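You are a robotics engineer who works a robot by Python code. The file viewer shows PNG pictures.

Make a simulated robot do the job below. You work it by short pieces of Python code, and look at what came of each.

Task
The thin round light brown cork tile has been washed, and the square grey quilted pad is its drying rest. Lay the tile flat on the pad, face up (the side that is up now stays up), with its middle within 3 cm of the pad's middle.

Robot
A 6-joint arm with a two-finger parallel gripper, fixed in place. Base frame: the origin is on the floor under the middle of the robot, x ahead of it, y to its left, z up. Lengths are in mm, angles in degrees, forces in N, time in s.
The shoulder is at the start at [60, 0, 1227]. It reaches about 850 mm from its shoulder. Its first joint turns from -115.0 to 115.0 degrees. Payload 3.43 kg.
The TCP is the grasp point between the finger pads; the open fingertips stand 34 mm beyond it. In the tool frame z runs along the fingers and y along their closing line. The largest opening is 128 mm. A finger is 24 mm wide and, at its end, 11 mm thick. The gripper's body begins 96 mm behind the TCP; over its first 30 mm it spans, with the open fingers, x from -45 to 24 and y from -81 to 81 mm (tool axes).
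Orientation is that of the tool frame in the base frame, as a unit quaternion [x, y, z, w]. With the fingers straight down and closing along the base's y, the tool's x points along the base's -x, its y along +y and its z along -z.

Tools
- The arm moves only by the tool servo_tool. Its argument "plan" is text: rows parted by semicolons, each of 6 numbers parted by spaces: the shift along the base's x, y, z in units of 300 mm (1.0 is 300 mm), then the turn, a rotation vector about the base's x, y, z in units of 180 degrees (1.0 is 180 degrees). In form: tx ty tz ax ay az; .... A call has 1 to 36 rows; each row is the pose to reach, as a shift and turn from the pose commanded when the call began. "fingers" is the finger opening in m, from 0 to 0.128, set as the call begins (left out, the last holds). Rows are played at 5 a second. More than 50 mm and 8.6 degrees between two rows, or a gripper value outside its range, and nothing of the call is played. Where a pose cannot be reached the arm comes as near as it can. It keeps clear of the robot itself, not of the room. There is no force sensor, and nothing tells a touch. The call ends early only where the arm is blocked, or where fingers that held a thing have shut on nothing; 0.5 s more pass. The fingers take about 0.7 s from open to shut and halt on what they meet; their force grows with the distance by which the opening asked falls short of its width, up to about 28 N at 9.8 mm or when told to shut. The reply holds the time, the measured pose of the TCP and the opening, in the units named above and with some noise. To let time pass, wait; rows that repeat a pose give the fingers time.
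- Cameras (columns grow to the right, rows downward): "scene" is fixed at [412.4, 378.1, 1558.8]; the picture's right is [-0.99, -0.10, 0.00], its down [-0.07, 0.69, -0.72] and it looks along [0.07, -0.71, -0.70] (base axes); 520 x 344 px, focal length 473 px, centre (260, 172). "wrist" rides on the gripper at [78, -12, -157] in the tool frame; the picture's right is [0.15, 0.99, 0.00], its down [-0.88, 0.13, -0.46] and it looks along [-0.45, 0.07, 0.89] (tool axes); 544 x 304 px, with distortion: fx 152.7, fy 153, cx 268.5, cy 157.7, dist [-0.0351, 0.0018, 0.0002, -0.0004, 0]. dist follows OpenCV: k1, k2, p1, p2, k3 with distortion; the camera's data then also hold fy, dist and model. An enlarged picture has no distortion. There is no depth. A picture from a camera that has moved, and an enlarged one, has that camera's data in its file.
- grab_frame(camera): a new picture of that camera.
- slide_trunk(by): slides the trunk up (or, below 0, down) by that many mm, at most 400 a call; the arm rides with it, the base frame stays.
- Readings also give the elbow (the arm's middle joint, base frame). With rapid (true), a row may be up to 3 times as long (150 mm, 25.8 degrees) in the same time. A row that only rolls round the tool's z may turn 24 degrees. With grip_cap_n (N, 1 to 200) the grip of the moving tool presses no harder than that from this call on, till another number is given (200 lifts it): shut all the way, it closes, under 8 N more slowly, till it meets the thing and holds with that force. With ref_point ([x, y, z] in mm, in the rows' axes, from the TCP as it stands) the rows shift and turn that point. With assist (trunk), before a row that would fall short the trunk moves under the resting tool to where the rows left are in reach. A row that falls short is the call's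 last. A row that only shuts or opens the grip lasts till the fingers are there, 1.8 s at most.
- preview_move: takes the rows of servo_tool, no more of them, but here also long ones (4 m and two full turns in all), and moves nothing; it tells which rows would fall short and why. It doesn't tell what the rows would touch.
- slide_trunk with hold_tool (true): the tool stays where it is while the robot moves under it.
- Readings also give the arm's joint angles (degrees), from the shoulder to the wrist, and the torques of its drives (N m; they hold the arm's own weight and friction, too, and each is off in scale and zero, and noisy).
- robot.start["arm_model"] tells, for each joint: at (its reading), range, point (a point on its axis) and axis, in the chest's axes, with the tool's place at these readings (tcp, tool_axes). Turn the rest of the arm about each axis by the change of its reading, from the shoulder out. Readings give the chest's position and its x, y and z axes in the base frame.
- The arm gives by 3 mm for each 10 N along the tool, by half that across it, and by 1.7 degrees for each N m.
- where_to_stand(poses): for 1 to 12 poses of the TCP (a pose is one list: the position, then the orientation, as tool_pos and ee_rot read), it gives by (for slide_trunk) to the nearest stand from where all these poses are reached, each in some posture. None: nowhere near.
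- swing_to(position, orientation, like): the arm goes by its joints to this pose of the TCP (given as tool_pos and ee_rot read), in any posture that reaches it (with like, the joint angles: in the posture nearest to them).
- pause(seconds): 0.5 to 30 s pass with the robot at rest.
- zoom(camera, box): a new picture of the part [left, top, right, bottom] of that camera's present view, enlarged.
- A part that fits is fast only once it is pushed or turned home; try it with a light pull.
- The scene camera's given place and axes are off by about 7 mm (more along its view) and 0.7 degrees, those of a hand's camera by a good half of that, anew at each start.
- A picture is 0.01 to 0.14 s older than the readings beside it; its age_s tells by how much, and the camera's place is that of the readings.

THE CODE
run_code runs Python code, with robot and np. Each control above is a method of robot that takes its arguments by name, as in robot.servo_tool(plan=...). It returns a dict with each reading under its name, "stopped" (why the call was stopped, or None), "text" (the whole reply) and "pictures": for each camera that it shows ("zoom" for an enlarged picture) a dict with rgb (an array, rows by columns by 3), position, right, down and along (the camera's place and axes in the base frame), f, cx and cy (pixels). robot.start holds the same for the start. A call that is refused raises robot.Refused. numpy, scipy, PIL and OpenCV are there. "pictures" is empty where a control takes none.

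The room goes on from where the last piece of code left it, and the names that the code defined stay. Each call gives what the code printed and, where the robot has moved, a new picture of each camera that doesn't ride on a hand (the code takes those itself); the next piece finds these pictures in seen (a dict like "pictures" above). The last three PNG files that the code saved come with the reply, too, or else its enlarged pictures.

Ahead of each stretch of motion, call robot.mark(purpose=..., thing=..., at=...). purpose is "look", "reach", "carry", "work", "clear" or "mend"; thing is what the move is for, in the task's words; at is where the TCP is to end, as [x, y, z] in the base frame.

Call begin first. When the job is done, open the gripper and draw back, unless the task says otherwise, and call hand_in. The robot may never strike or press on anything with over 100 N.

Request:
begin()

```text
The code runs in /workdir/runs/start0.
clock: 0.0
tool_pos: [274.3, -301.3, 1138.6]
ee_rot: [0.0, 1.0, 0.0, 0.0]
gripper_width: 127.6
joint angles: [54.5, 10.8, 0.0, 109.3, 0.0, 59.9, -54.5]
joint torques: [0.8, -10.45, 0.01, -5.26, -0.06, -0.17, -0.03]
elbow: [113.2, -75.8, 1511.8]
trunk travel left (down, up): [-907.0, 83.0]
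chest position: [0.2, -0.7, 1226.8]
chest axes: [[1.0, -0.0002, 0.0], [0.0002, 1.0, 0.0], [0.0, 0.0, 1.0]]
at 0 s; pictures: scene
```

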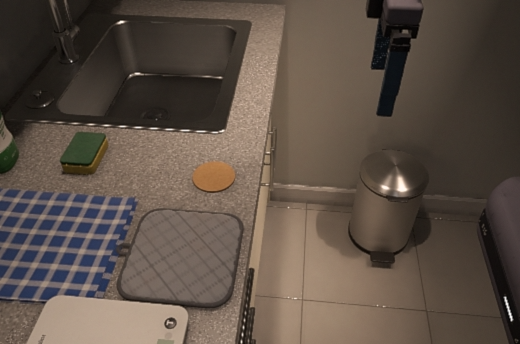

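```python
from PIL import Image
print(robot.start.keys())
print(robot.start['arm_model'])
print(robot.start['text'])
r=robot.grab_frame(camera='wrist')
w=r['pictures']['wrist']
print({k:v for k,v in w.items() if k!='rgb'})
Image.fromarray(w['rgb']).resize((1088,608),Image.LANCZOS).save('w0.png')
z=robot.zoom(camera='scene',box=[170,140,290,220])['pictures']['zoom']
print({k:v for k,v in z.items() if k!='rgb'}, z['rgb'].shape)
Image.fromarray(z['rgb']).save('z0.png')
z1=robot.zoom(camera='scene',box=[90,140,330,330])['pictures']['zoom']
print({k:v for k,v in z1.items() if k!='rgb'}, z1['rgb'].shape)
Image.fromarray(z1['rgb']).save('z1.png')
```

```text
dict_keys(['stopped', 'text', 'clock', 'tool_pos', 'ee_rot', 'gripper_width', 'joint angles', 'joint torques', 'elbow', 'trunk travel left (down, up)', 'chest position', 'chest axes', 'pictures', 'arm_model'])
{'at': [54.53, 10.84, 0.0, 109.27, -0.01, 59.89, -54.52], 'range': [[-112.0, 112.0], [-18.0, 155.0], [0.0, 0.0], [2.0, 147.0], [-164.0, 164.0], [-115.0, 115.0], [-172.0, 172.0]], 'point': [[60.0, 0.0, -100.0], [60.0, 0.0, 0.0], [69.7, -13.6, 87.5], [112.3, -73.5, 285.1], [171.2, -156.1, 266.7], [274.6, -301.3, 163.4], [274.6, -301.3, 93.4]], 'axis': [[0.0, 0.0, -1.0], [0.8145, 0.5802, 0.0], [0.0, 0.0, 0.0], [0.8145, 0.5802, 0.0], [0.5019, -0.7045, -0.5017], [0.8144, 0.5803, -0.0001], [-0.0001, 0.0, -1.0]], 'slides': [False, False, False, False, False, False, False], 'tcp': [274.6, -301.2, -87.6], 'tool_axes': [[-1.0, 0.0001, 0.0001], [0.0001, 1.0, 0.0], [-0.0001, 0.0, -1.0]]}
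clock: 0.0
tool_pos: [274.3, -301.3, 1138.6]
ee_rot: [0.0, 1.0, 0.0, 0.0]
gripper_width: 127.6
joint angles: [54.5, 10.8, 0.0, 109.3, 0.0, 59.9, -54.5]
joint torques: [0.8, -10.45, 0.01, -5.26, -0.06, -0.17, -0.03]
elbow: [113.2, -75.8, 1511.8]
trunk travel left (down, up): [-907.0, 83.0]
chest position: [0.2, -0.7, 1226.8]
chest axes: [[1.0, -0.0002, 0.0], [0.0002, 1.0, 0.0], [0.0, 0.0, 1.0]]
{'position': array([ 197. , -312.2, 1294.9]), 'right': array([-1.470e-01,  9.892e-01, -2.000e-04]), 'down': array([0.8807, 0.131 , 0.4552]), 'along': array([ 0.4503,  0.0667, -0.8904]), 'f': 152.7, 'cx': 268.5, 'cy': 157.7, 'fy': 153.0, 'dist': array([-0.0351,  0.0018,  0.0002, -0.0004,  0.    ]), 'model': 'radial', 'age_s': 0.033}
{'position': array([ 412.4,  378.1, 1558.8]), 'right': array([-0.9947, -0.1032,  0.    ]), 'down': array([-0.072 ,  0.6941, -0.7162]), 'along': array([ 0.0739, -0.7124, -0.6979]), 'f': 2032.0, 'cx': 389.0, 'cy': 137.6, 'age_s': 0.071} (344, 520, 3)
{'position': array([ 412.4,  378.1, 1558.8]), 'right': array([-0.9947, -0.1032,  0.    ]), 'down': array([-0.072 ,  0.6941, -0.7162]), 'along': array([ 0.0739, -0.7124, -0.6979]), 'f': 855.6, 'cx': 350.5, 'cy': 57.9, 'age_s': 0.071} (344, 520, 3)
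at 0 s; pictures: w0.png, z0.png, z1.png
```

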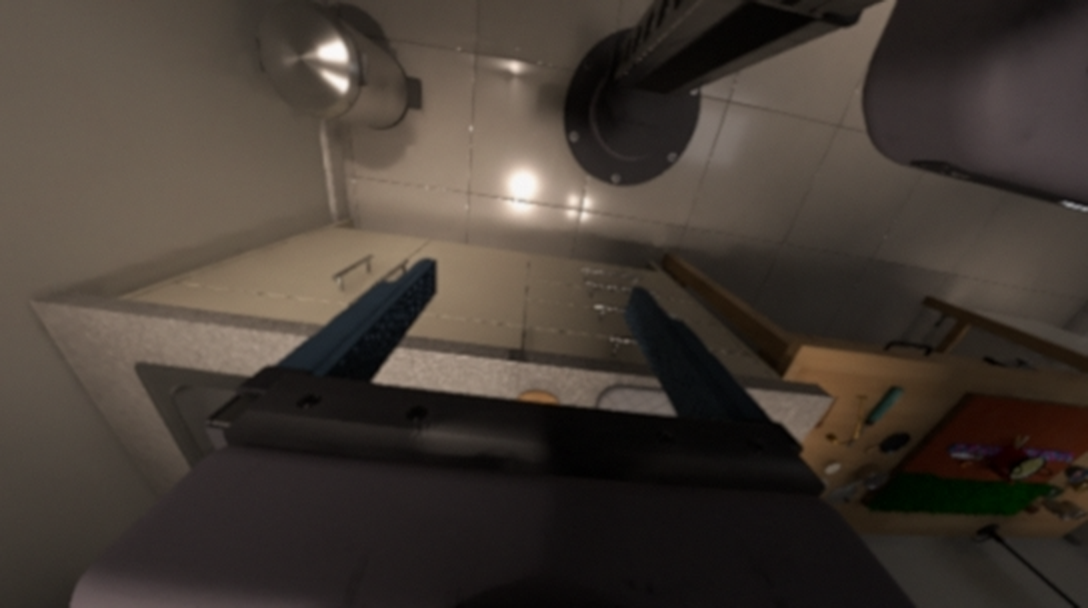

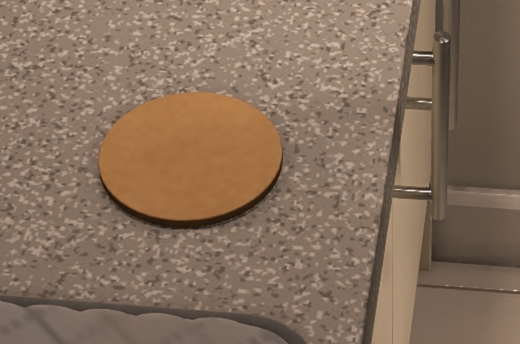

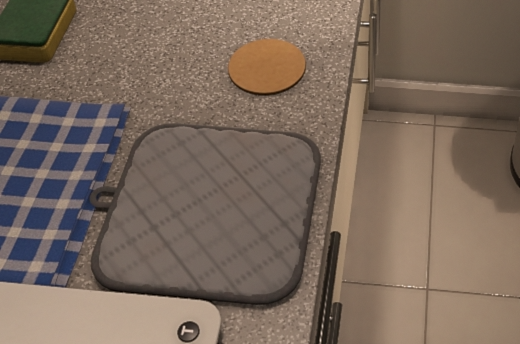

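```python
def Z(cam,box,name):
    z=robot.zoom(camera=cam,box=box)['pictures']['zoom']
    print(name,{k:v for k,v in z.items() if k!='rgb'}, z['rgb'].shape)
    im=Image.fromarray(z['rgb']); im=im.resize((im.width*2,im.height*2),Image.LANCZOS); im.save(name+'.png')
    return z
wz=Z('wrist',[240,160,350,220],'wz')
wz2=Z('wrist',[0,100,220,240],'wz2')
sz=Z('scene',[180,0,340,130],'sz')
```

```text
wz {'position': array([ 197. , -312.2, 1294.9]), 'right': array([-1.470e-01,  9.892e-01, -2.000e-04]), 'down': array([0.8807, 0.131 , 0.4552]), 'along': array([ 0.4503,  0.0667, -0.8904]), 'f': 745.0, 'cx': 139.7, 'cy': -6.3, 'age_s': 0.033} (307, 544, 3)
wz2 {'position': array([ 197. , -312.2, 1294.9]), 'right': array([-1.470e-01,  9.892e-01, -2.000e-04]), 'down': array([0.8807, 0.131 , 0.4552]), 'along': array([ 0.4503,  0.0667, -0.8904]), 'f': 297.1, 'cx': 614.6, 'cy': 126.5, 'age_s': 0.033} (307, 544, 3)
sz {'position': array([ 412.4,  378.1, 1558.8]), 'right': array([-0.9947, -0.1032,  0.    ]), 'down': array([-0.072 ,  0.6941, -0.7162]), 'along': array([ 0.0739, -0.7124, -0.6979]), 'f': 1250.5, 'cx': 260.0, 'cy': 455.1, 'age_s': 0.071} (344, 520, 3)
at 0 s; pictures: wz.png, wz2.png, sz.png
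```

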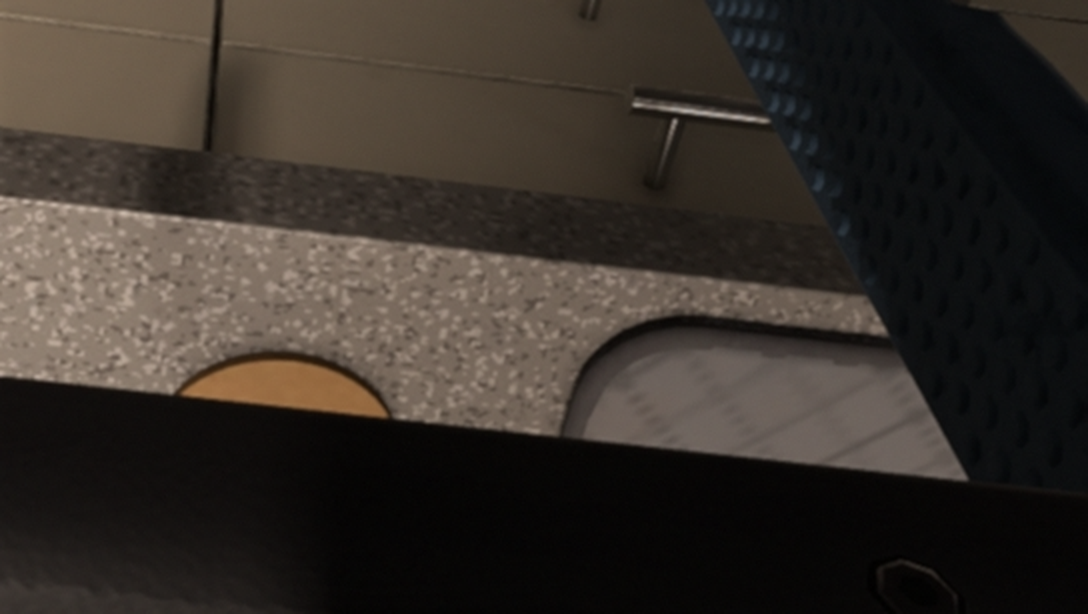

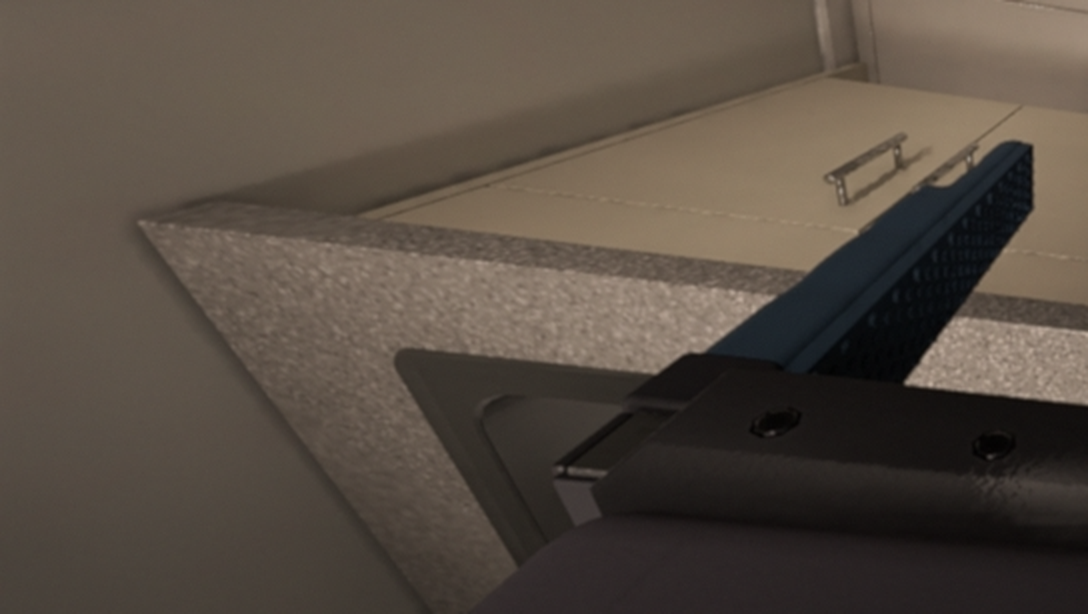

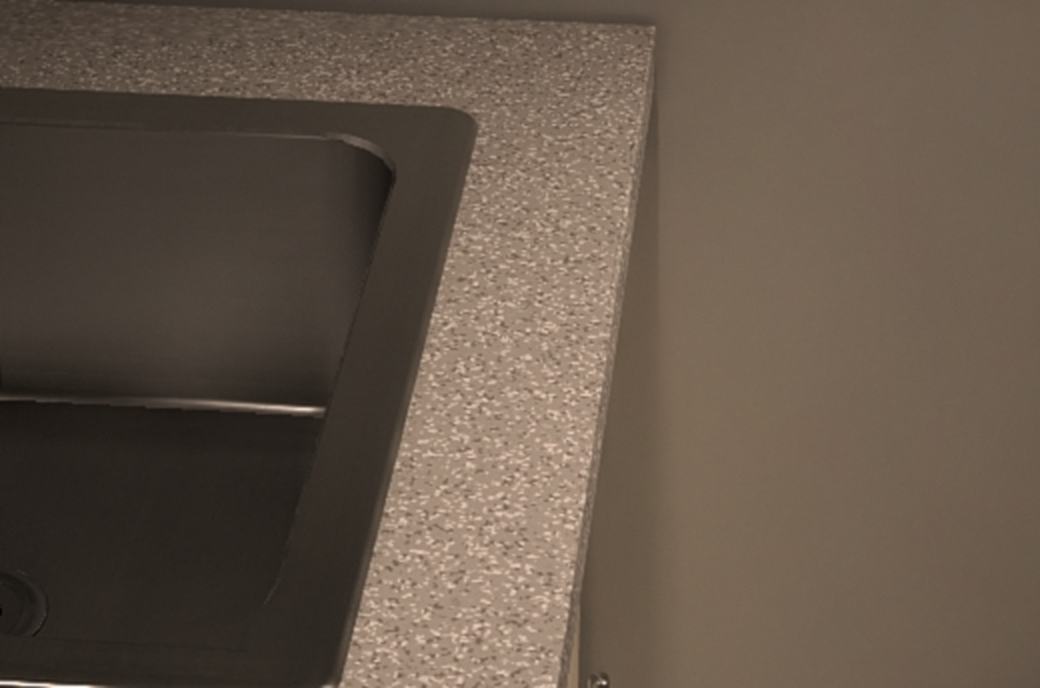

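```python
import cv2
def ray(c,u,v):
    if 'dist' in c and c.get('dist') is not None:
        K=np.array([[c['f'],0,c['cx']],[0,c['fy'],c['cy']],[0,0,1]])
        p=cv2.undistortPoints(np.array([[[u,v]]],float),K,np.array(c['dist']))[0,0]
        x,y=p
    else:
        x=(u-c['cx'])/c['f'];y=(v-c['cy'])/c['f']
    d=np.array(c['along'])+x*np.array(c['right'])+y*np.array(c['down'])
    return np.array(c['position']),d/np.linalg.norm(d)
def onz(c,u,v,z):
    o,d=ray(c,u,v); return o+d*(z-o[2])/d[2]
def proj(c,P):
    d=np.array(P)-c['position']; zz=d@c['along']
    return np.array([c['cx']+c['f']*(d@c['right'])/zz,c['cy']+c['f']*(d@c['down'])/zz]).T
def tri(rs):
    A=np.zeros((3,3));b=np.zeros(3)
    for o,d in rs:
        M=np.eye(3)-np.outer(d,d);A+=M;b+=M@o
    P=np.linalg.solve(A,b)
    return P,[np.linalg.norm(np.cross(P-o,d)) for o,d in rs]
print(tri([ray(wz2,138/2,221/2),ray(sz,654/2,27/2)]))
print(tri([ray(wz2,398/2,353/2),ray(sz,471/2,113/2)]))
# tile mask
def tilemask(rgb):
    f=rgb.astype(float)
    m=((f[...,0]-f[...,2])>55)&(f[...,0]>110)
    n,l,s,_=cv2.connectedComponentsWithStats(m.astype(np.uint8))
    i=1+np.argmax(s[1:,4]); return (l==i).astype(np.uint8)
def cont(m):
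    cs,_=cv2.findContours(m,cv2.RETR_EXTERNAL,cv2.CHAIN_APPROX_NONE)
    return max(cs,key=len)[:,0,:].astype(float)
def circ(P):
    A=np.c_[2*P[:,0],2*P[:,1],np.ones(len(P))];b=(P[:,:2]**2).sum(1)
    s=np.linalg.lstsq(A,b,rcond=None)[0]; R=np.sqrt(s[2]+s[0]**2+s[1]**2)
    return s[:2],R,np.std(np.linalg.norm(P[:,:2]-s[:2],axis=1))
c0=cont(tilemask(z['rgb']))
cw=cont(tilemask(wz['rgb']))
for h in [850,870,880,890,900,910,920,930]:
    P=np.array([onz(z,u,v,h) for u,v in c0])
    Pw=np.array([onz(wz,u,v,h) for u,v in cw])
    print(h,circ(P),'w minx',Pw[np.argmin(Pw[:,0])], Pw[:,1].min(),Pw[:,1].max())
    print('   edge scene',onz(z,412,0,h),onz(z,362,340,h),'wrist',onz(wz,0,197/2,h),onz(wz,860/2,295/2,h))
```

```text
(array([  481.64755402, -1055.50649582,   902.12405574]), [np.float64(5.270558143758169), np.float64(5.270558143757654)])
(array([ 575.28724483, -921.1607666 ,  908.01577499]), [np.float64(3.793333571934245), np.float64(3.793333571934188)])
850 (array([ 584.4765344, -324.1847142]), np.float64(45.099751667231665), np.float64(0.2323483583625568)) w minx [ 580.96554712 -247.23285634  850.        ] -290.3785243657213 -210.5579747054511
   edge scene [ 486.09220899 -452.03697421  850.        ] [ 486.06412463 -213.3593878   850.        ] wrist [ 520.98763046 -366.23634707  850.        ] [518.08204347 -44.53552974 850.        ]
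870 (array([ 579.62110171, -304.36855409]), np.float64(43.82718531093513), np.float64(0.2257922534426313)) w minx [ 563.70478978 -250.15338426  870.        ] -291.3594852843223 -215.1271824058129
   edge scene [ 484.01285772 -428.61324469  870.        ] [ 483.98556581 -196.67035316  870.        ] wrist [ 506.42311572 -363.80720133  870.        ] [503.64814626 -56.56809752 870.        ]
880 (array([ 577.19338537, -294.46047404]), np.float64(43.190902132784366), np.float64(0.22251420098266733)) w minx [ 555.07441111 -251.61364822  880.        ] -291.84996574362276 -217.41178625599383
   edge scene [ 482.97318208 -416.90137993  880.        ] [ 482.9462864  -188.32583583  880.        ] wrist [ 499.14085834 -362.59262846  880.        ] [496.43119766 -62.58438141 880.        ]
890 (array([ 574.76566903, -284.55239398]), np.float64(42.55461895463853), np.float64(0.21923614852270515)) w minx [ 546.44403244 -253.07391218  890.        ] -292.34044620292326 -219.69639010617476
   edge scene [ 481.93350645 -405.18951517  890.        ] [ 481.90700699 -179.98131851  890.        ] wrist [ 491.85860097 -361.37805558  890.        ] [489.21424905 -68.6006653  890.        ]
900 (array([ 572.33795268, -274.64431393]), np.float64(41.91833577648879), np.float64(0.2159580960627493)) w minx [ 537.81365376 -254.53417615  900.        ] -292.83092666222376 -221.9809939563557
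   edge scene [ 480.89383081 -393.47765041  900.        ] [ 480.86772757 -171.63680119  900.        ] wrist [ 484.5763436  -360.16348271  900.        ] [481.99730044 -74.61694919 900.        ]
910 (array([ 569.91023634, -264.73623388]), np.float64(41.282052598330935), np.float64(0.21268004360278675)) w minx [ 529.18327509 -255.99444011  910.        ] -293.32140712152426 -224.2655978065366
   edge scene [ 479.85415518 -381.76578565  910.        ] [ 479.82844816 -163.29228387  910.        ] wrist [ 477.29408623 -358.94890984  910.        ] [474.78035184 -80.63323308 910.        ]
920 (array([ 567.48252   , -254.82815382]), np.float64(40.645769420184706), np.float64(0.20940199114283034)) w minx [ 520.55289642 -257.45470407  920.        ] -293.81188758082476 -226.5502016567175
   edge scene [ 478.81447954 -370.05392089  920.        ] [ 478.78916875 -154.94776654  920.        ] wrist [ 470.01182886 -357.73433697  920.        ] [467.56340323 -86.64951697 920.        ]
930 (array([ 565.05480366, -244.92007377]), np.float64(40.009486242033304), np.float64(0.20612393868287088)) w minx [ 511.92251775 -258.91496803  930.        ] -294.3023680401252 -228.83480550689842
   edge scene [ 477.77480391 -358.34205612  930.        ] [ 477.74988934 -146.60324922  930.        ] wrist [ 462.72957149 -356.5197641   930.        ] [460.34645463 -92.66580086 930.        ]
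at 0 s; pictures: none, as the robot has not moved
```

```python
t6=Z('scene',[184,157,244,197],'t6')
f6=Z('scene',[345,45,425,125],'f6')
p3=Z('scene',[105,200,265,315],'p3')
```

```text
t6 {'position': array([ 412.4,  378.1, 1558.8]), 'right': array([-0.9947, -0.1032,  0.    ]), 'down': array([-0.072 ,  0.6941, -0.7162]), 'along': array([ 0.0739, -0.7124, -0.6979]), 'f': 4064.1, 'cx': 655.6, 'cy': 129.0, 'age_s': 0.071} (344, 520, 3)
f6 {'position': array([ 412.4,  378.1, 1558.8]), 'right': array([-0.9947, -0.1032,  0.    ]), 'down': array([-0.072 ,  0.6941, -0.7162]), 'along': array([ 0.0739, -0.7124, -0.6979]), 'f': 2032.0, 'cx': -277.5, 'cy': 546.1, 'age_s': 0.071} (344, 520, 3)
p3 {'position': array([ 412.4,  378.1, 1558.8]), 'right': array([-0.9947, -0.1032,  0.    ]), 'down': array([-0.072 ,  0.6941, -0.7162]), 'along': array([ 0.0739, -0.7124, -0.6979]), 'f': 1413.6, 'cx': 484.3, 'cy': -83.8, 'age_s': 0.071} (344, 520, 3)
at 0 s; pictures: t6.png, f6.png, p3.png
```

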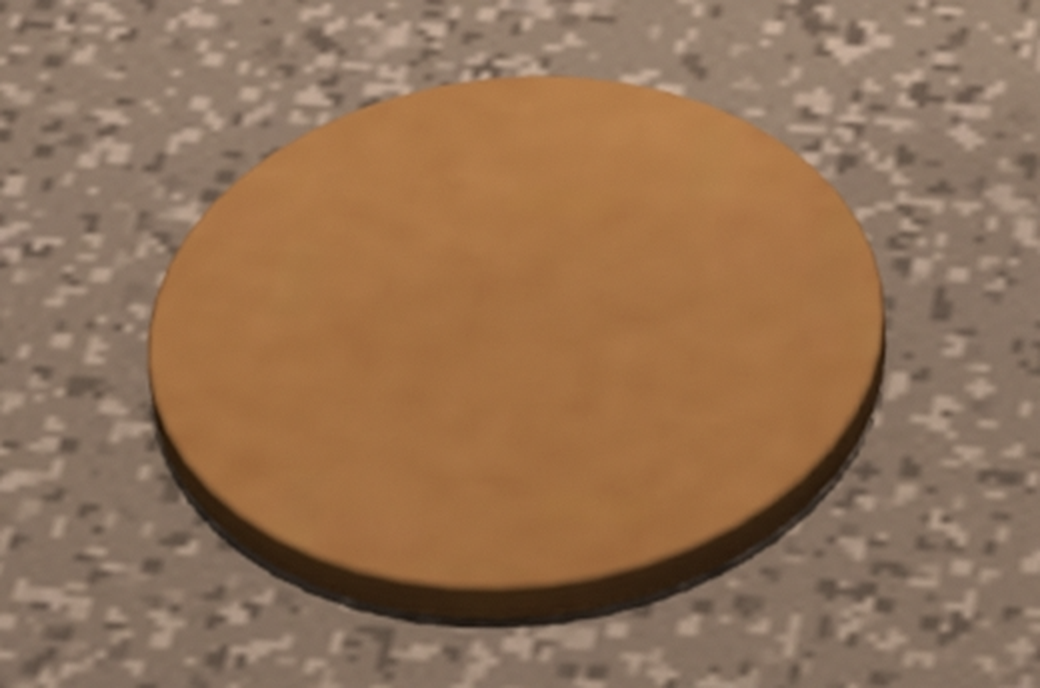

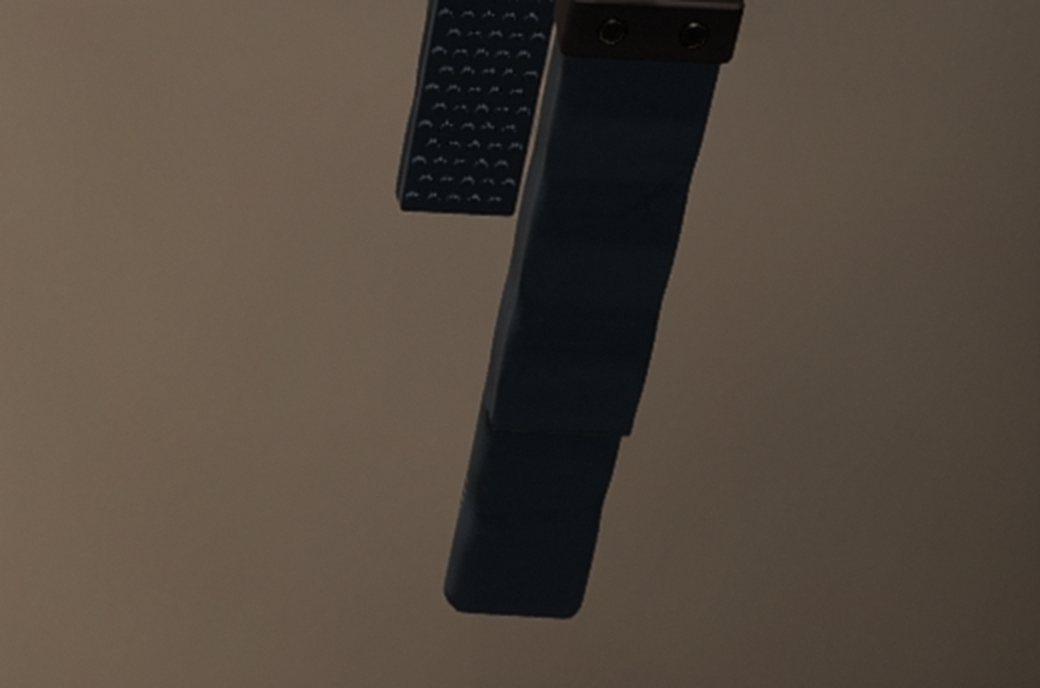

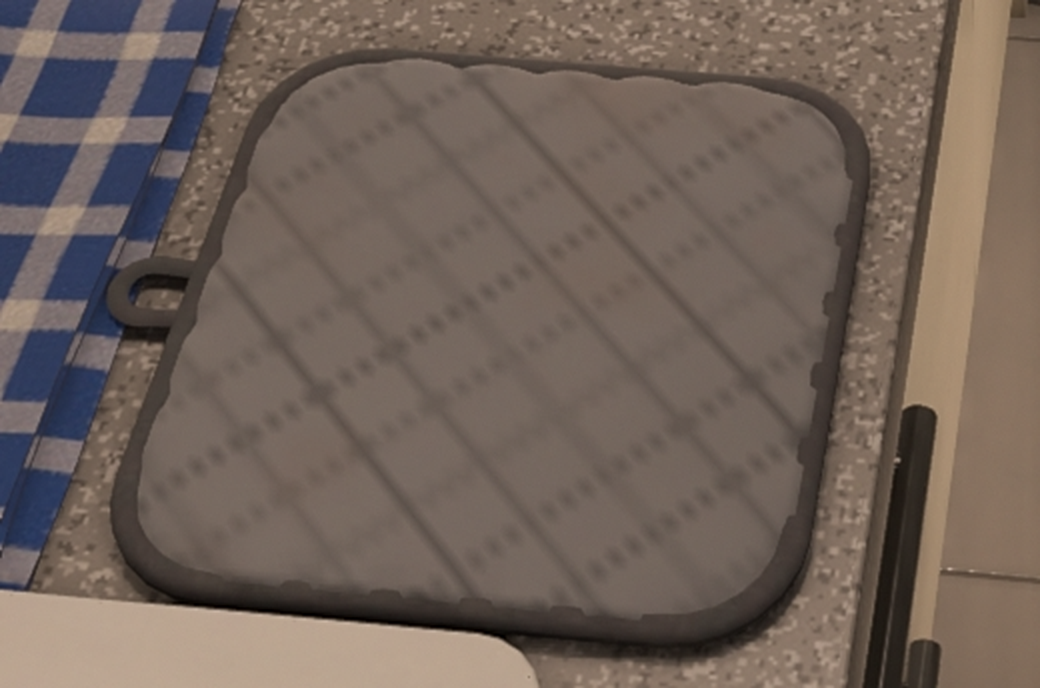

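```python
for h in [905,912]:
    pts={'far1':(400,49),'far2':(760,78),'r1':(868,180),'r2':(815,520),'n1':(650,632),'n2':(220,595),'l1':(113,490),'l2':(243,140)}
    print(h,{k:onz(p3,u/2,v/2,h)[:2].round(1) for k,(u,v) in pts.items()})
tp=np.array(robot.start['tool_pos'])
for dy in [-63.8,63.8+11]:
  for dx in [-12,12]:
    print(dx,dy,proj(f6,tp+[dx,dy,-34])*2)
from scipy.spatial.transform import Rotation as Rot
def plan_rows(rows): return '; '.join(' '.join('%.5f'%x for x in list(np.array(r[:3])/300)+list(np.array(r[3:])/180)) for r in rows)
d=np.array([570,-262,1030])-tp
print(robot.preview_move(plan=plan_rows([list(d)+[0,0,0],list(d+[0,0,-95])+[0,0,0],list(d+[15,180,-60])+[0,0,0],list(d+[15,180,-90])+[0,0,0]]))['text'])
```

```text
905 {'far1': array([ 645.5, -176.4]), 'far2': array([ 533.7, -176.2]), 'r1': array([ 496. , -140.5]), 'r2': array([495.2, -25.2]), 'n1': array([532.7,  11.8]), 'n2': array([645.6,  12.8]), 'l1': array([683.3, -15. ]), 'l2': array([ 683.2, -136.3])}
912 {'far1': array([ 643. , -170.5]), 'far2': array([ 532.4, -170.3]), 'r1': array([ 495.1, -134.9]), 'r2': array([494.3, -20.9]), 'n1': array([531.4,  15.7]), 'n2': array([643.1,  16.7]), 'l1': array([680.4, -10.8]), 'l2': array([ 680.3, -130.8])}
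-12 -63.8 [544.50990145 217.71149123]
12 -63.8 [426.28457294 211.17529676]
-12 74.8 [612.97835861 631.25439093]
12 74.8 [478.77917782 622.85082957]
every row is in reach
at 0 s; pictures: scene
```

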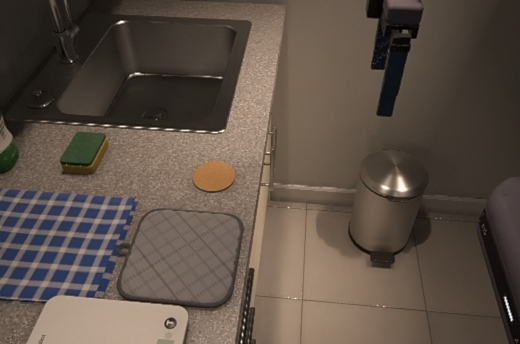

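```python
cmd=np.array([274.5,-301.3,1139.0])
def go(target,n,fingers=None,**kw):
    global cmd
    d=np.array(target,float)-cmd
    s=(1-np.cos(np.pi*np.arange(1,n+1)/n))/2
    rows=[list(d*k)+[0,0,0] for k in s]
    a=dict(plan=plan_rows(rows),**kw)
    if fingers is not None: a['fingers']=fingers
    r=robot.servo_tool(**a); cmd=np.array(target,float)
    print(r['text']); return r
robot.mark(purpose='reach',thing='cork tile',at=[566,-262,940])
r1=go([566,-262,1030],12,fingers=0.112)
w1=robot.grab_frame(camera='wrist')['pictures']['wrist']
Image.fromarray(w1['rgb']).resize((1088,608),Image.LANCZOS).save('w1.png')
```

```text
clock: 2.9
tool_pos: [565.7, -261.7, 1029.6]
ee_rot: [0.0, 1.0, 0.0, -0.001]
gripper_width: 112.1
joint angles: [27.3, 59.1, 0.0, 50.6, 0.0, 70.4, -27.3]
joint torques: [0.92, -19.57, -0.07, -5.37, 0.0, -0.25, -0.03]
elbow: [302.3, -123.8, 1348.7]
joints allow a turn about the tool's z of: [200.0, -140.0]
trunk travel left (down, up): [-907.0, 83.0]
chest position: [0.2, -0.8, 1226.8]
chest axes: [[1.0, 0.0, 0.0], [0.0, 1.0, 0.0], [0.0, 0.0, 1.0]]
at 3 s; pictures: scene, w1.png
```

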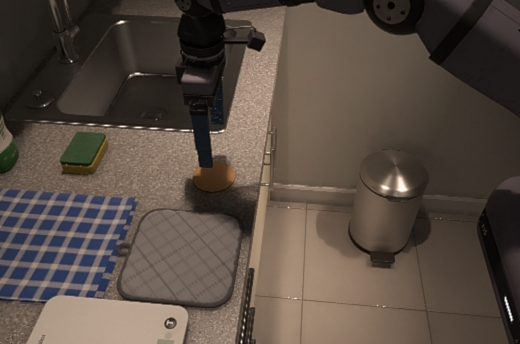

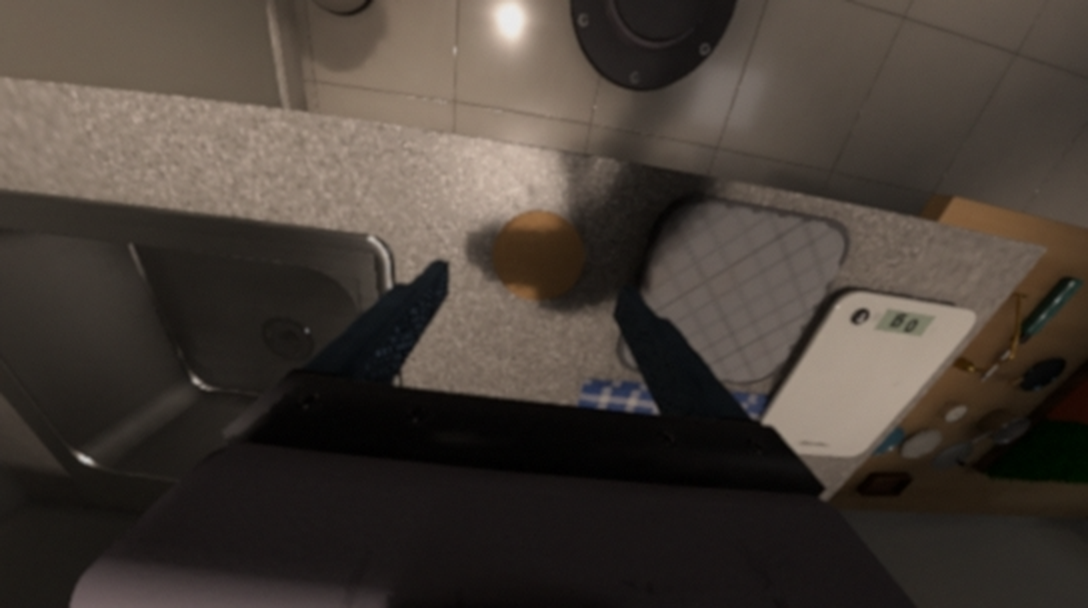

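```python
a1=Z('wrist',[205,85,335,165],'a1')
s1=Z('scene',[160,100,280,200],'s1')
a1b=Z('wrist',[200,50,440,200],'a1b')
```

```text
a1 {'position': array([ 489. , -273. , 1186.7]), 'right': array([-0.1454,  0.9894, -0.    ]), 'down': array([0.8809, 0.1295, 0.4552]), 'along': array([ 0.4504,  0.0661, -0.8904]), 'f': 578.3, 'cx': 265.8, 'cy': 279.3, 'age_s': 0.044} (307, 544, 3)
s1 {'position': array([ 412.4,  378.1, 1558.8]), 'right': array([-0.9947, -0.1032,  0.    ]), 'down': array([-0.072 ,  0.6941, -0.7162]), 'along': array([ 0.0739, -0.7124, -0.6979]), 'f': 1625.6, 'cx': 397.6, 'cy': 247.7, 'age_s': 0.114} (344, 520, 3)
a1b {'position': array([ 489. , -273. , 1186.7]), 'right': array([-0.1454,  0.9894, -0.    ]), 'down': array([0.8809, 0.1295, 0.4552]), 'along': array([ 0.4504,  0.0661, -0.8904]), 'f': 294.4, 'cx': 162.6, 'cy': 221.7, 'age_s': 0.044} (307, 544, 3)
at 3 s; pictures: a1.png, s1.png, a1b.png
```

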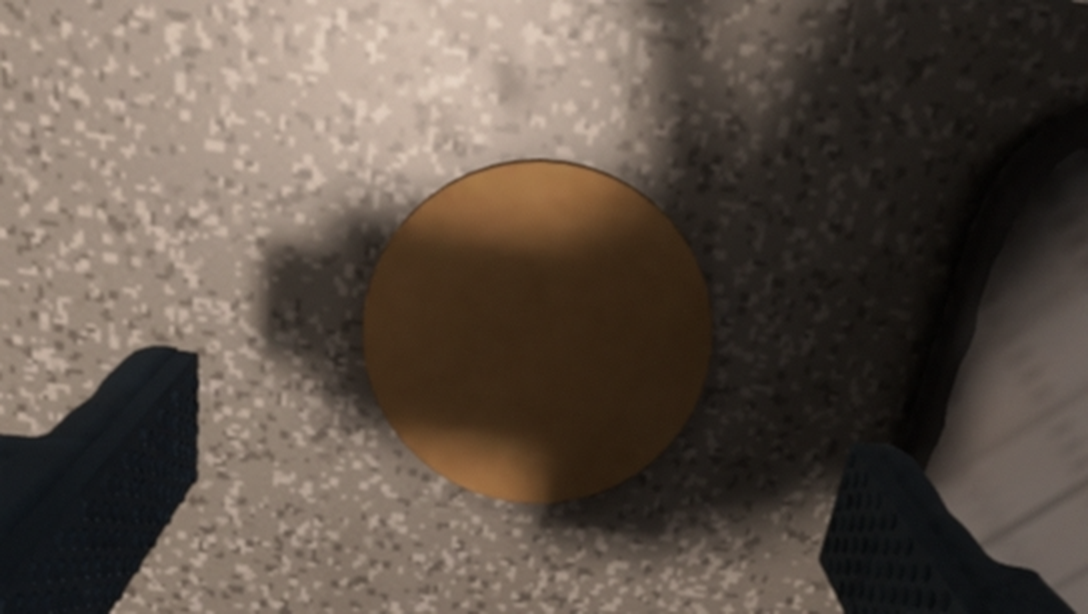

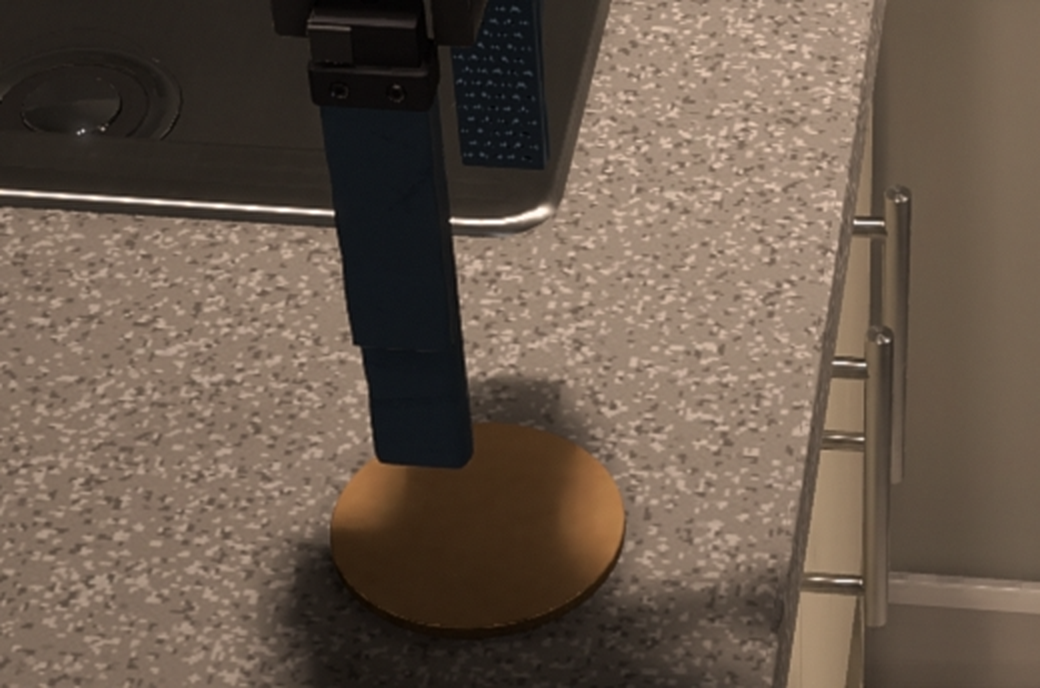

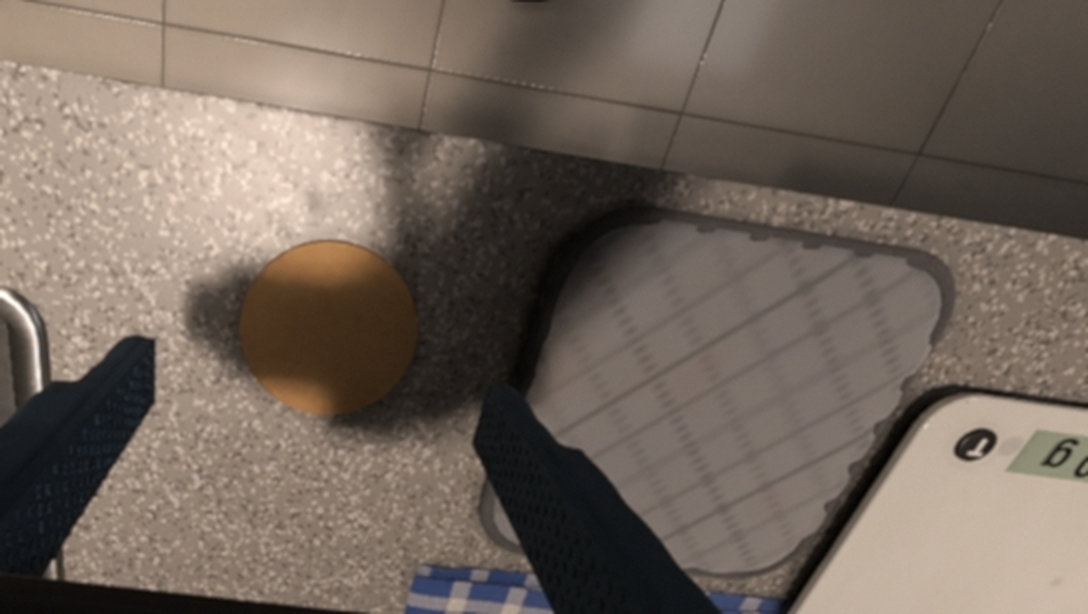

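```python
def tilemask2(rgb):
    f=cv2.GaussianBlur(rgb.astype(np.float32),(0,0),0.7)
    m=((f[...,0]-f[...,2])/(f[...,0]+f[...,2]+4))>0.30
    n,l,s,_=cv2.connectedComponentsWithStats(m.astype(np.uint8))
    i=1+np.argmax(s[1:,4]); return (l==i).astype(np.uint8)
c1=cont(tilemask2(a1['rgb']))
for h in [895,900,905,910,915,920]:
    P=np.array([onz(a1,u,v,h) for u,v in c1]); Pw=np.array([onz(wz,u,v,h) for u,v in cw])
    c,R,e=circ(P)
    print(h,c,R,e,'minx',c[0]-R,Pw[:,0].min(), 'scene',circ(np.array([onz(z,u,v,h) for u,v in c0])))
t1=np.array(r1['tool_pos'])
for dy in [-56,56]:
  for dx in [-12,12]:
    print(dx,dy,proj(a1,t1+[dx,dy,-34])*2,proj(s1,t1+[dx,dy,-34])*2)
def ortho(c,h,x0,x1,y0,y1,res=0.5):
    xs=np.arange(x0,x1,res);ys=np.arange(y0,y1,res)
    X,Y=np.meshgrid(xs,ys,indexing='ij')
    P=np.stack([X,Y,np.full_like(X,h)],-1).reshape(-1,3)
    uv=proj(c,P).reshape(len(xs),len(ys),2).astype(np.float32)
    return cv2.remap(c['rgb'],uv[...,0],uv[...,1],cv2.INTER_CUBIC)
ims=[ortho(c,905,470,650,-370,-150) for c in (z,s1,wz,a1)]
Image.fromarray(np.vstack([np.hstack(ims[:2]),np.hstack(ims[2:])])).save('o.png')
```

```text
895 [ 574.3240079  -259.04571772] 44.856878589423154 0.23044621253933345 minx 529.4671293138917 542.128843099297 scene (array([ 573.55181086, -279.59835396]), np.float64(42.23647736555931), np.float64(0.2175971222927319))
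900 [ 572.86147777 -259.28490665] 44.08799140071002 0.2264961574735114 minx 528.7734863705606 537.8136537632217 scene (array([ 572.33795268, -274.64431393]), np.float64(41.91833577648879), np.float64(0.2159580960627493))
905 [ 571.39894764 -259.52409558] 43.31910421199551 0.22254610240769238 minx 528.0798434272308 533.4984644271466 scene (array([ 571.12409451, -269.6902739 ]), np.float64(41.600194187411425), np.float64(0.21431906983276588))
910 [ 569.93641751 -259.76328451] 42.55021702328588 0.21859604734186983 minx 527.3862004838962 529.1832750910713 scene (array([ 569.91023634, -264.73623388]), np.float64(41.282052598330935), np.float64(0.21268004360278675))
915 [ 568.47388738 -260.00247344] 41.78132983457113 0.21464599227604633 minx 526.6925575405667 524.8680857549962 scene (array([ 568.69637817, -259.78219385]), np.float64(40.96391100925932), np.float64(0.21104101737280723))
920 [ 567.01135724 -260.24166238] 41.01244264586392 0.21069593721022803 minx 525.9989145972298 520.5528964189209 scene (array([ 567.48252   , -254.82815382]), np.float64(40.645769420184706), np.float64(0.20940199114283034))
-12 -56 [215.65799026 347.81039054] [546.63967401 170.83749541]
12 -56 [212.66083426 476.85101145] [460.98179103 165.24077117]
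-12 56 [856.18984354 437.80453781] [476.57486144 447.68599169]
12 56 [821.02507426 557.85856227] [382.7453991  440.94751599]
at 3 s; pictures: o.png
```

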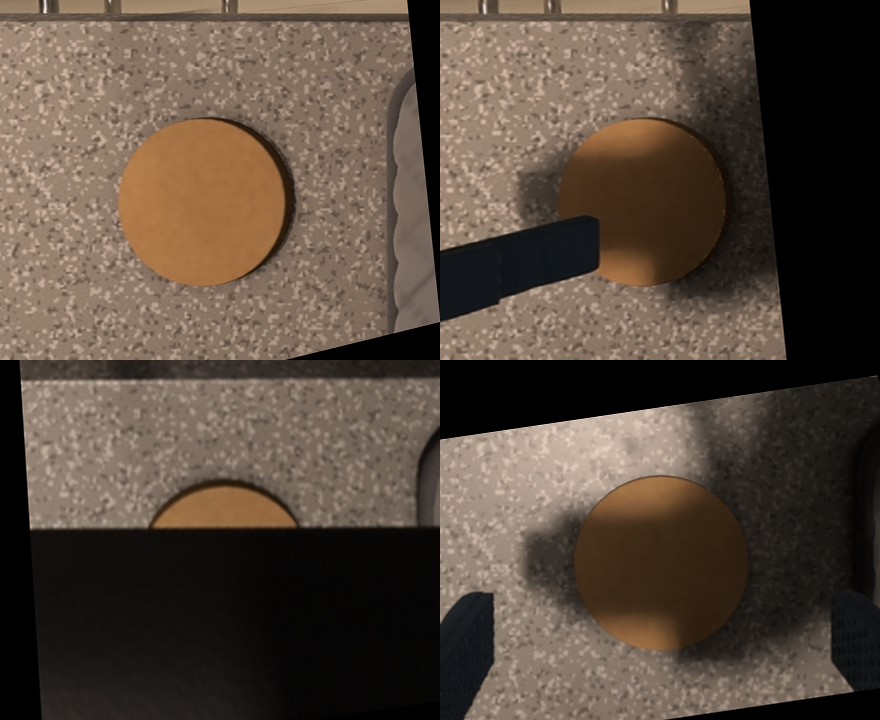

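```python
from scipy.optimize import least_squares
def prep(im):
    g=np.log(cv2.cvtColor(im,cv2.COLOR_RGB2GRAY).astype(np.float32)+8)
    return cv2.GaussianBlur(g,(0,0),1.2)-cv2.GaussianBlur(g,(0,0),5)
def match(ca,cb,h=907,box=(483,700,-420,-120),W=18,S=36,step=22,thr=0.62):
    x0,x1,y0,y1=box;res=0.5
    A0=ortho(ca,h,x0-30,x1+30,y0-30,y1+30);B0=ortho(cb,h,x0-30,x1+30,y0-30,y1+30)
    A=prep(A0);B=prep(B0);out=[]
    def ok(p):
        f=p.astype(float); s=(f[...,0]-f[...,2])/(f[...,0]+f[...,2]+4)
        return f.sum(2).min()>45 and s.max()<0.3 and s.min()>-0.03
    for i in range(60+W,A.shape[0]-60-W,step):
        for j in range(60,A.shape[1]-60,step):
            if not ok(A0[i-W:i+W+1,j-W:j+W+1]): continue
            X=x0-30+i*res;Y=y0-30+j*res
            if Y>-188 and X>485: continue
            T=A[i-W:i+W+1,j-W:j+W+1]
            if T.std()<0.02: continue
            R=cv2.matchTemplate(B[i-W-S:i+W+S+1,j-W-S:j+W+S+1],T,cv2.TM_CCOEFF_NORMED)
            a,b=np.unravel_index(np.argmax(R),R.shape)
            if R[a,b]<thr or a in(0,2*S) or b in(0,2*S): continue
            if not ok(B0[i+a-S-W:i+a-S+W+1,j+b-S-W:j+b-S+W+1]): continue
            da=0.5*(R[a-1,b]-R[a+1,b])/(R[a-1,b]-2*R[a,b]+R[a+1,b]);db=0.5*(R[a,b-1]-R[a,b+1])/(R[a,b-1]-2*R[a,b]+R[a,b+1])
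            Pa=np.array([X,Y,h]);Pb=Pa+[(a-S+da)*res,(b-S+db)*res,0]
            out.append(np.r_[proj(ca,Pa),proj(cb,Pb),Pa[:2],(Pb-Pa)[:2],R[a,b]])
    return np.array(out)
views={'z':(z,'s'),'s1':(s1,'s'),'wz':(wz,0),'a1':(a1,1),'a1b':(a1b,1)}
M={}
for a,b in [('z','a1'),('s1','a1'),('wz','a1'),('z','wz'),('s1','a1b'),('s1','wz')]:
    m=match(views[a][0],views[b][0]);M[a,b]=m
    print(a,b,len(m),np.median(m[:,6:],0),m[:,6:8].std(0))
```

```text
z a1 97 [0.07474798 1.39323415 0.94912481] [2.69991678 3.52410298]
s1 a1 61 [0.14098686 0.45282763 0.94927967] [1.15338478 1.66235053]
wz a1 35 [ 0.2694677  -1.16032991  0.94441986] [0.69559828 3.09796097]
z wz 64 [-1.40975766  3.20212227  0.96725848] [0.83777331 1.06683501]
s1 a1b 183 [0.66558242 0.38345272 0.92881995] [1.65297398 1.64558081]
s1 wz 45 [-1.26741491  2.71048751  0.96358919] [0.36424969 0.81919232]
at 3 s; pictures: none, as the robot has not moved
```

```python
fl=Z('wrist',[175,115,265,165],'fl')
fr=Z('wrist',[270,125,360,175],'fr')
fs=Z('scene',[170,112,258,170],'fs')
```

```text
fl {'position': array([ 489. , -273. , 1186.7]), 'right': array([-0.1454,  0.9894, -0.    ]), 'down': array([0.8809, 0.1295, 0.4552]), 'along': array([ 0.4504,  0.0661, -0.8904]), 'f': 908.2, 'cx': 564.6, 'cy': 260.5, 'age_s': 0.044} (307, 544, 3)
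fr {'position': array([ 489. , -273. , 1186.7]), 'right': array([-0.1454,  0.9894, -0.    ]), 'down': array([0.8809, 0.1295, 0.4552]), 'along': array([ 0.4504,  0.0661, -0.8904]), 'f': 909.1, 'cx': -9.3, 'cy': 199.9, 'age_s': 0.044} (307, 544, 3)
fs {'position': array([ 412.4,  378.1, 1558.8]), 'right': array([-0.9947, -0.1032,  0.    ]), 'down': array([-0.072 ,  0.6941, -0.7162]), 'along': array([ 0.0739, -0.7124, -0.6979]), 'f': 2792.4, 'cx': 531.8, 'cy': 355.2, 'age_s': 0.114} (344, 520, 3)
at 3 s; pictures: fl.png, fr.png, fs.png
```

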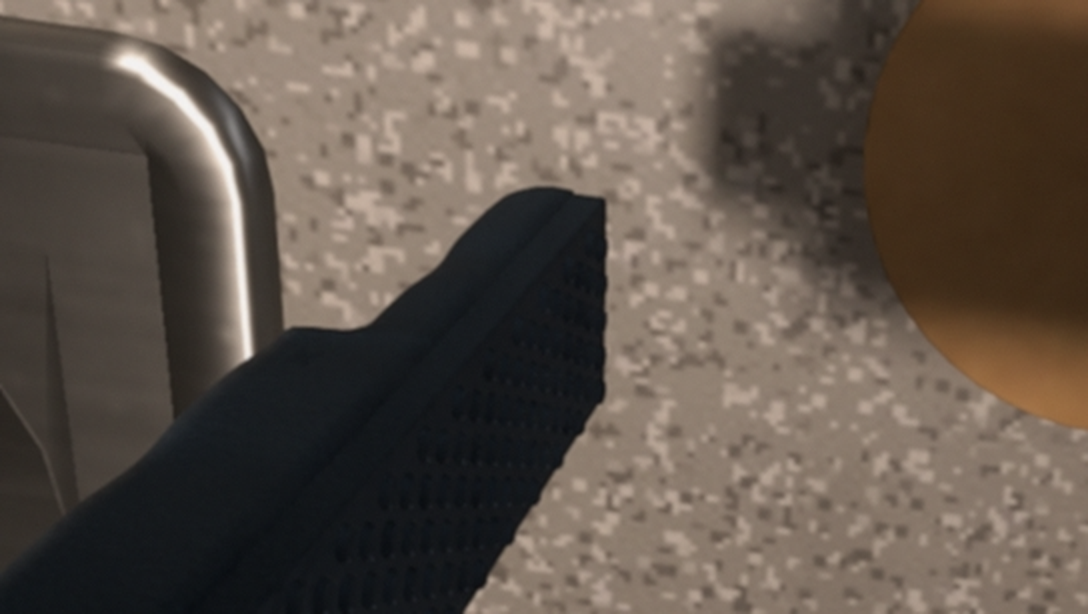

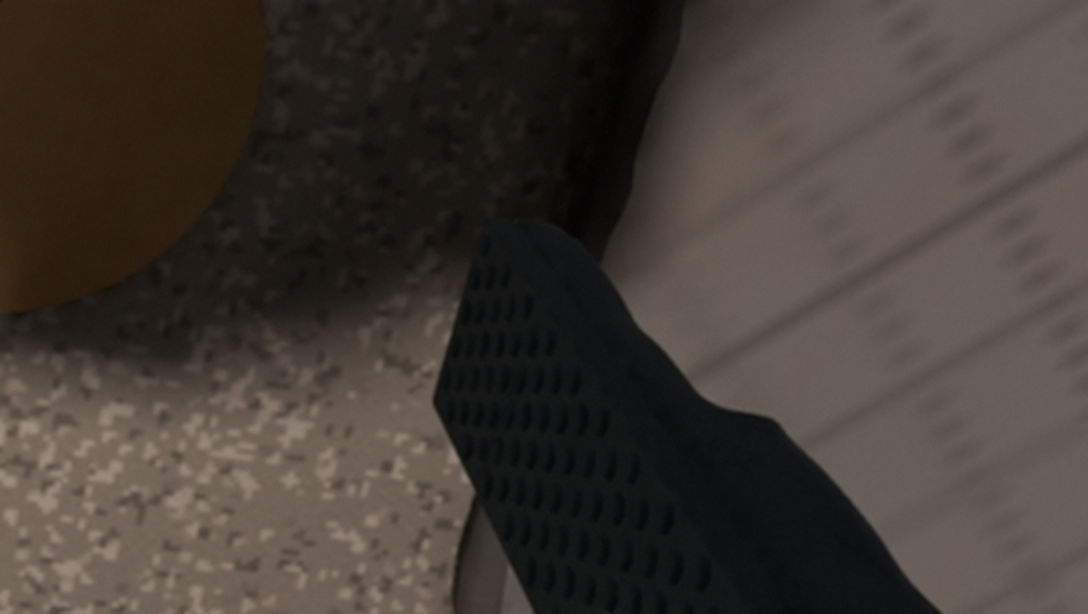

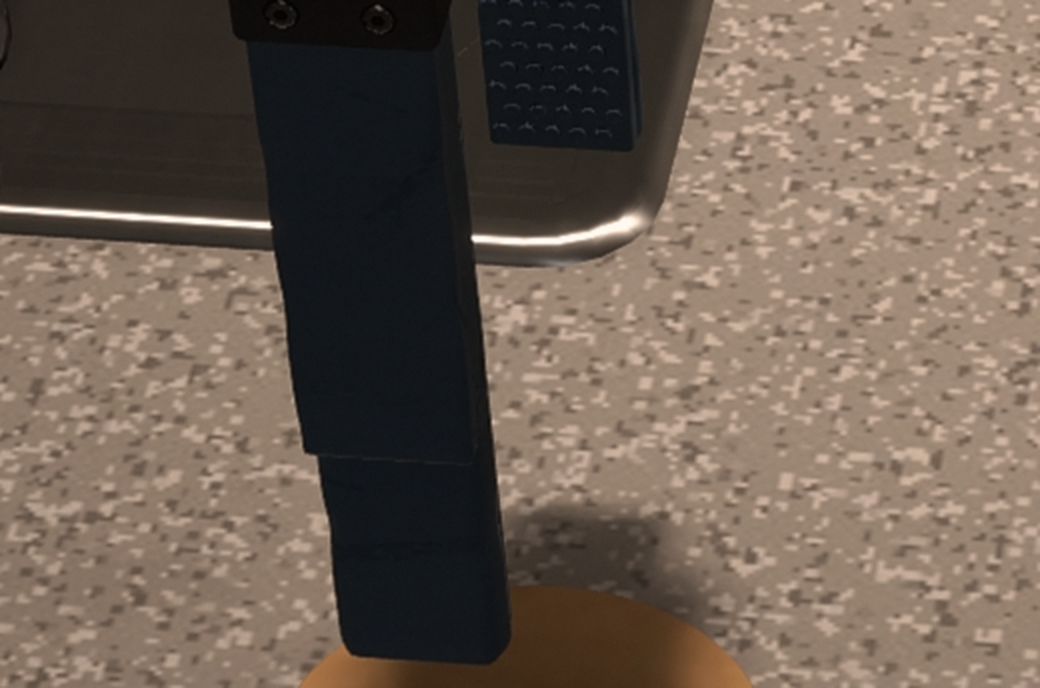

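```python
poses={0:(tp,127.6),1:(t1,112.1)}
fobs=[(fl,1,1,-1,-1,605,199),(fl,1,1,1,-1,605,398),(fr,1,1,-1,1,488,219),(fr,1,1,1,1,434,400),
      (fs,'s',1,1,-1,491,143),(fs,'s',1,-1,-1,632,151),(f6,'s',0,1,-1,402,210),(f6,'s',0,-1,-1,513,216)]
def corr(c,k,p):
    if k=='s': dt=p[0:3];R=Rot.from_rotvec(np.radians(p[3:6]))
    else:
        q=p[15+6*k:21+6*k]; Rq=Rot.from_rotvec(np.radians(q[3:]))
        arm=c['position']-poses[k][0]
        dt=p[6:9]+q[:3]+Rq.apply(arm)-arm;R=Rq*Rot.from_rotvec(np.radians(p[9:12]))
    d=dict(c);d['position']=c['position']+dt
    for n in('right','down','along'): d[n]=R.apply(c[n])
    return d
def onzv(c,uv,h):
    d=c['along']+((uv[:,0]-c['cx'])/c['f'])[:,None]*c['right']+((uv[:,1]-c['cy'])/c['f'])[:,None]*c['down']
    return c['position']+d*((h-c['position'][2])/d[:,2])[:,None]
OFF=0.5
def resid(p,det=False):
    r=[p[0:3]/6,p[3:6]/0.5,p[6:9]/3,p[9:12]/0.3,[(p[13]-11.5)/0.7,p[14]/0.5]]
    for k in poses: r+= [p[15+6*k:18+6*k]/0.3,p[18+6*k:21+6*k]/0.06]
    for c,k,pk,sx,sy,u,v in fobs:
        P=poses[pk][0]+p[15+6*pk:18+6*pk]+[sx*p[13],sy*(poses[pk][1]/2+p[14]),-34]
        cc=corr(c,k,p); e=(proj(cc,P)-[u/2-0.25+OFF,v/2-0.25+OFF])*np.linalg.norm(P-cc['position'])/c['f']
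        r.append(e/0.3)
        if det: print('finger',e.round(2))
    for (a,b),m in M.items():
        if len(m)==0: continue
        e=(onzv(corr(*views[a],p),m[:,0:2]+OFF,p[12])-onzv(corr(*views[b],p),m[:,2:4]+OFF,p[12]))[:,:2]
        r.append(e.ravel()/0.5)
        if det: print(a,b,np.median(e,0).round(2),np.median(abs(e),0).round(2))
    return np.concatenate(r)
def solve():
    p0=np.zeros(15+6*len(poses));p0[12]=907;p0[13]=11.5
    s=least_squares(resid,p0,loss='soft_l1');s=least_squares(resid,s.x,loss='cauchy',f_scale=2)
    sd=np.sqrt(np.diag(np.linalg.inv(s.jac.T@s.jac)))
    np.set_printoptions(suppress=True,precision=2)
    print(s.x,'\n',sd[:15]);resid(s.x,True);return s.x
for OFF in (0,0.5):
    p=solve()
    for dh in (4,5,6,7):
        print(dh,circ(onzv(corr(a1,1,p),c1+OFF,p[12]+dh)),circ(onzv(corr(z,'s',p),c0+OFF,p[12]+dh)))
```

```text
[ -4.43  14.63   2.58  -0.42  -0.28  -0.1   -1.29   1.24  -2.     0.18
  -0.31  -0.24 909.    11.58   0.73   0.15  -0.05   0.03  -0.01  -0.05
  -0.04  -0.13   0.04  -0.04   0.01   0.03   0.03] 
 [1.35 1.16 1.08 0.04 0.04 0.09 0.3  0.34 0.44 0.08 0.08 0.09 0.48 0.11
 0.21]
finger [0.25 0.1 ]
finger [-0.01 -0.19]
finger [-0.09 -0.16]
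finger [0.03 0.04]
finger [ 0.08 -0.07]
finger [-0.11  0.  ]
finger [-0.2  -0.01]
finger [ 0.08 -0.1 ]
z a1 [-0.15 -0.02] [0.16 0.04]
s1 a1 [-0.08 -0.12] [0.09 0.12]
wz a1 [-0.03 -0.  ] [0.05 0.05]
z wz [-0.03  0.03] [0.05 0.04]
s1 a1b [0.13 0.07] [0.14 0.08]
s1 wz [ 0.04 -0.06] [0.05 0.06]
4 (array([ 568.7 , -258.11]), np.float64(41.88423280399447), np.float64(0.22210245972074333)) (array([ 568.78, -260.17]), np.float64(41.800850700090876), np.float64(0.1659757200134084))
5 (array([ 568.4 , -258.16]), np.float64(41.73007854595875), np.float64(0.2212850151218022)) (array([ 568.54, -259.16]), np.float64(41.73638124659403), np.float64(0.16571973565464598))
6 (array([ 568.1 , -258.21]), np.float64(41.57592428792506), np.float64(0.22046757052285698)) (array([ 568.29, -258.15]), np.float64(41.671911793108116), np.float64(0.1654637512958843))
7 (array([ 567.8 , -258.26]), np.float64(41.42177002988148), np.float64(0.21965012592391311)) (array([ 568.04, -257.15]), np.float64(41.60744233962182), np.float64(0.16520776693712175))
[ -4.34  14.59   2.69  -0.42  -0.26  -0.08  -0.86   1.23  -1.92   0.16
  -0.17  -0.26 909.    11.58   0.71   0.17  -0.04   0.12  -0.    -0.12
  -0.04  -0.16   0.03  -0.13   0.01   0.07   0.02] 
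 [1.35 1.18 1.12 0.04 0.04 0.09 0.4  0.34 0.46 0.08 0.12 0.09 0.5  0.11
 0.21]
finger [0.24 0.13]
finger [-0.03 -0.14]
finger [-0.1  -0.16]
finger [0.04 0.07]
finger [ 0.14 -0.06]
finger [-0.07  0.03]
finger [-0.19 -0.02]
finger [ 0.07 -0.09]
z a1 [-0.02  0.03] [0.04 0.05]
s1 a1 [-0.03  0.02] [0.04 0.05]
wz a1 [0.01 0.02] [0.05 0.03]
z wz [0.   0.01] [0.03 0.02]
s1 a1b [ 0.02 -0.02] [0.04 0.04]
s1 wz [ 0.01 -0.01] [0.03 0.02]
4 (array([ 568.45, -258.01]), np.float64(41.85432612524401), np.float64(0.2230583283657629)) (array([ 568.65, -260.  ]), np.float64(41.790805149518), np.float64(0.16661354053846503))
5 (array([ 568.16, -258.06]), np.float64(41.70030449578062), np.float64(0.22223748592527762)) (array([ 568.4 , -258.99]), np.float64(41.72636171027331), np.float64(0.166356614414675))
6 (array([ 567.86, -258.11]), np.float64(41.54628286630482), np.float64(0.2214166434847924)) (array([ 568.16, -257.99]), np.float64(41.66191827102933), np.float64(0.16609968829088473))
7 (array([ 567.57, -258.16]), np.float64(41.39226123684476), np.float64(0.2205958010443052)) (array([ 567.91, -256.98]), np.float64(41.59747483178223), np.float64(0.165842762167095))
at 3 s; pictures: none, as the robot has not moved
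```

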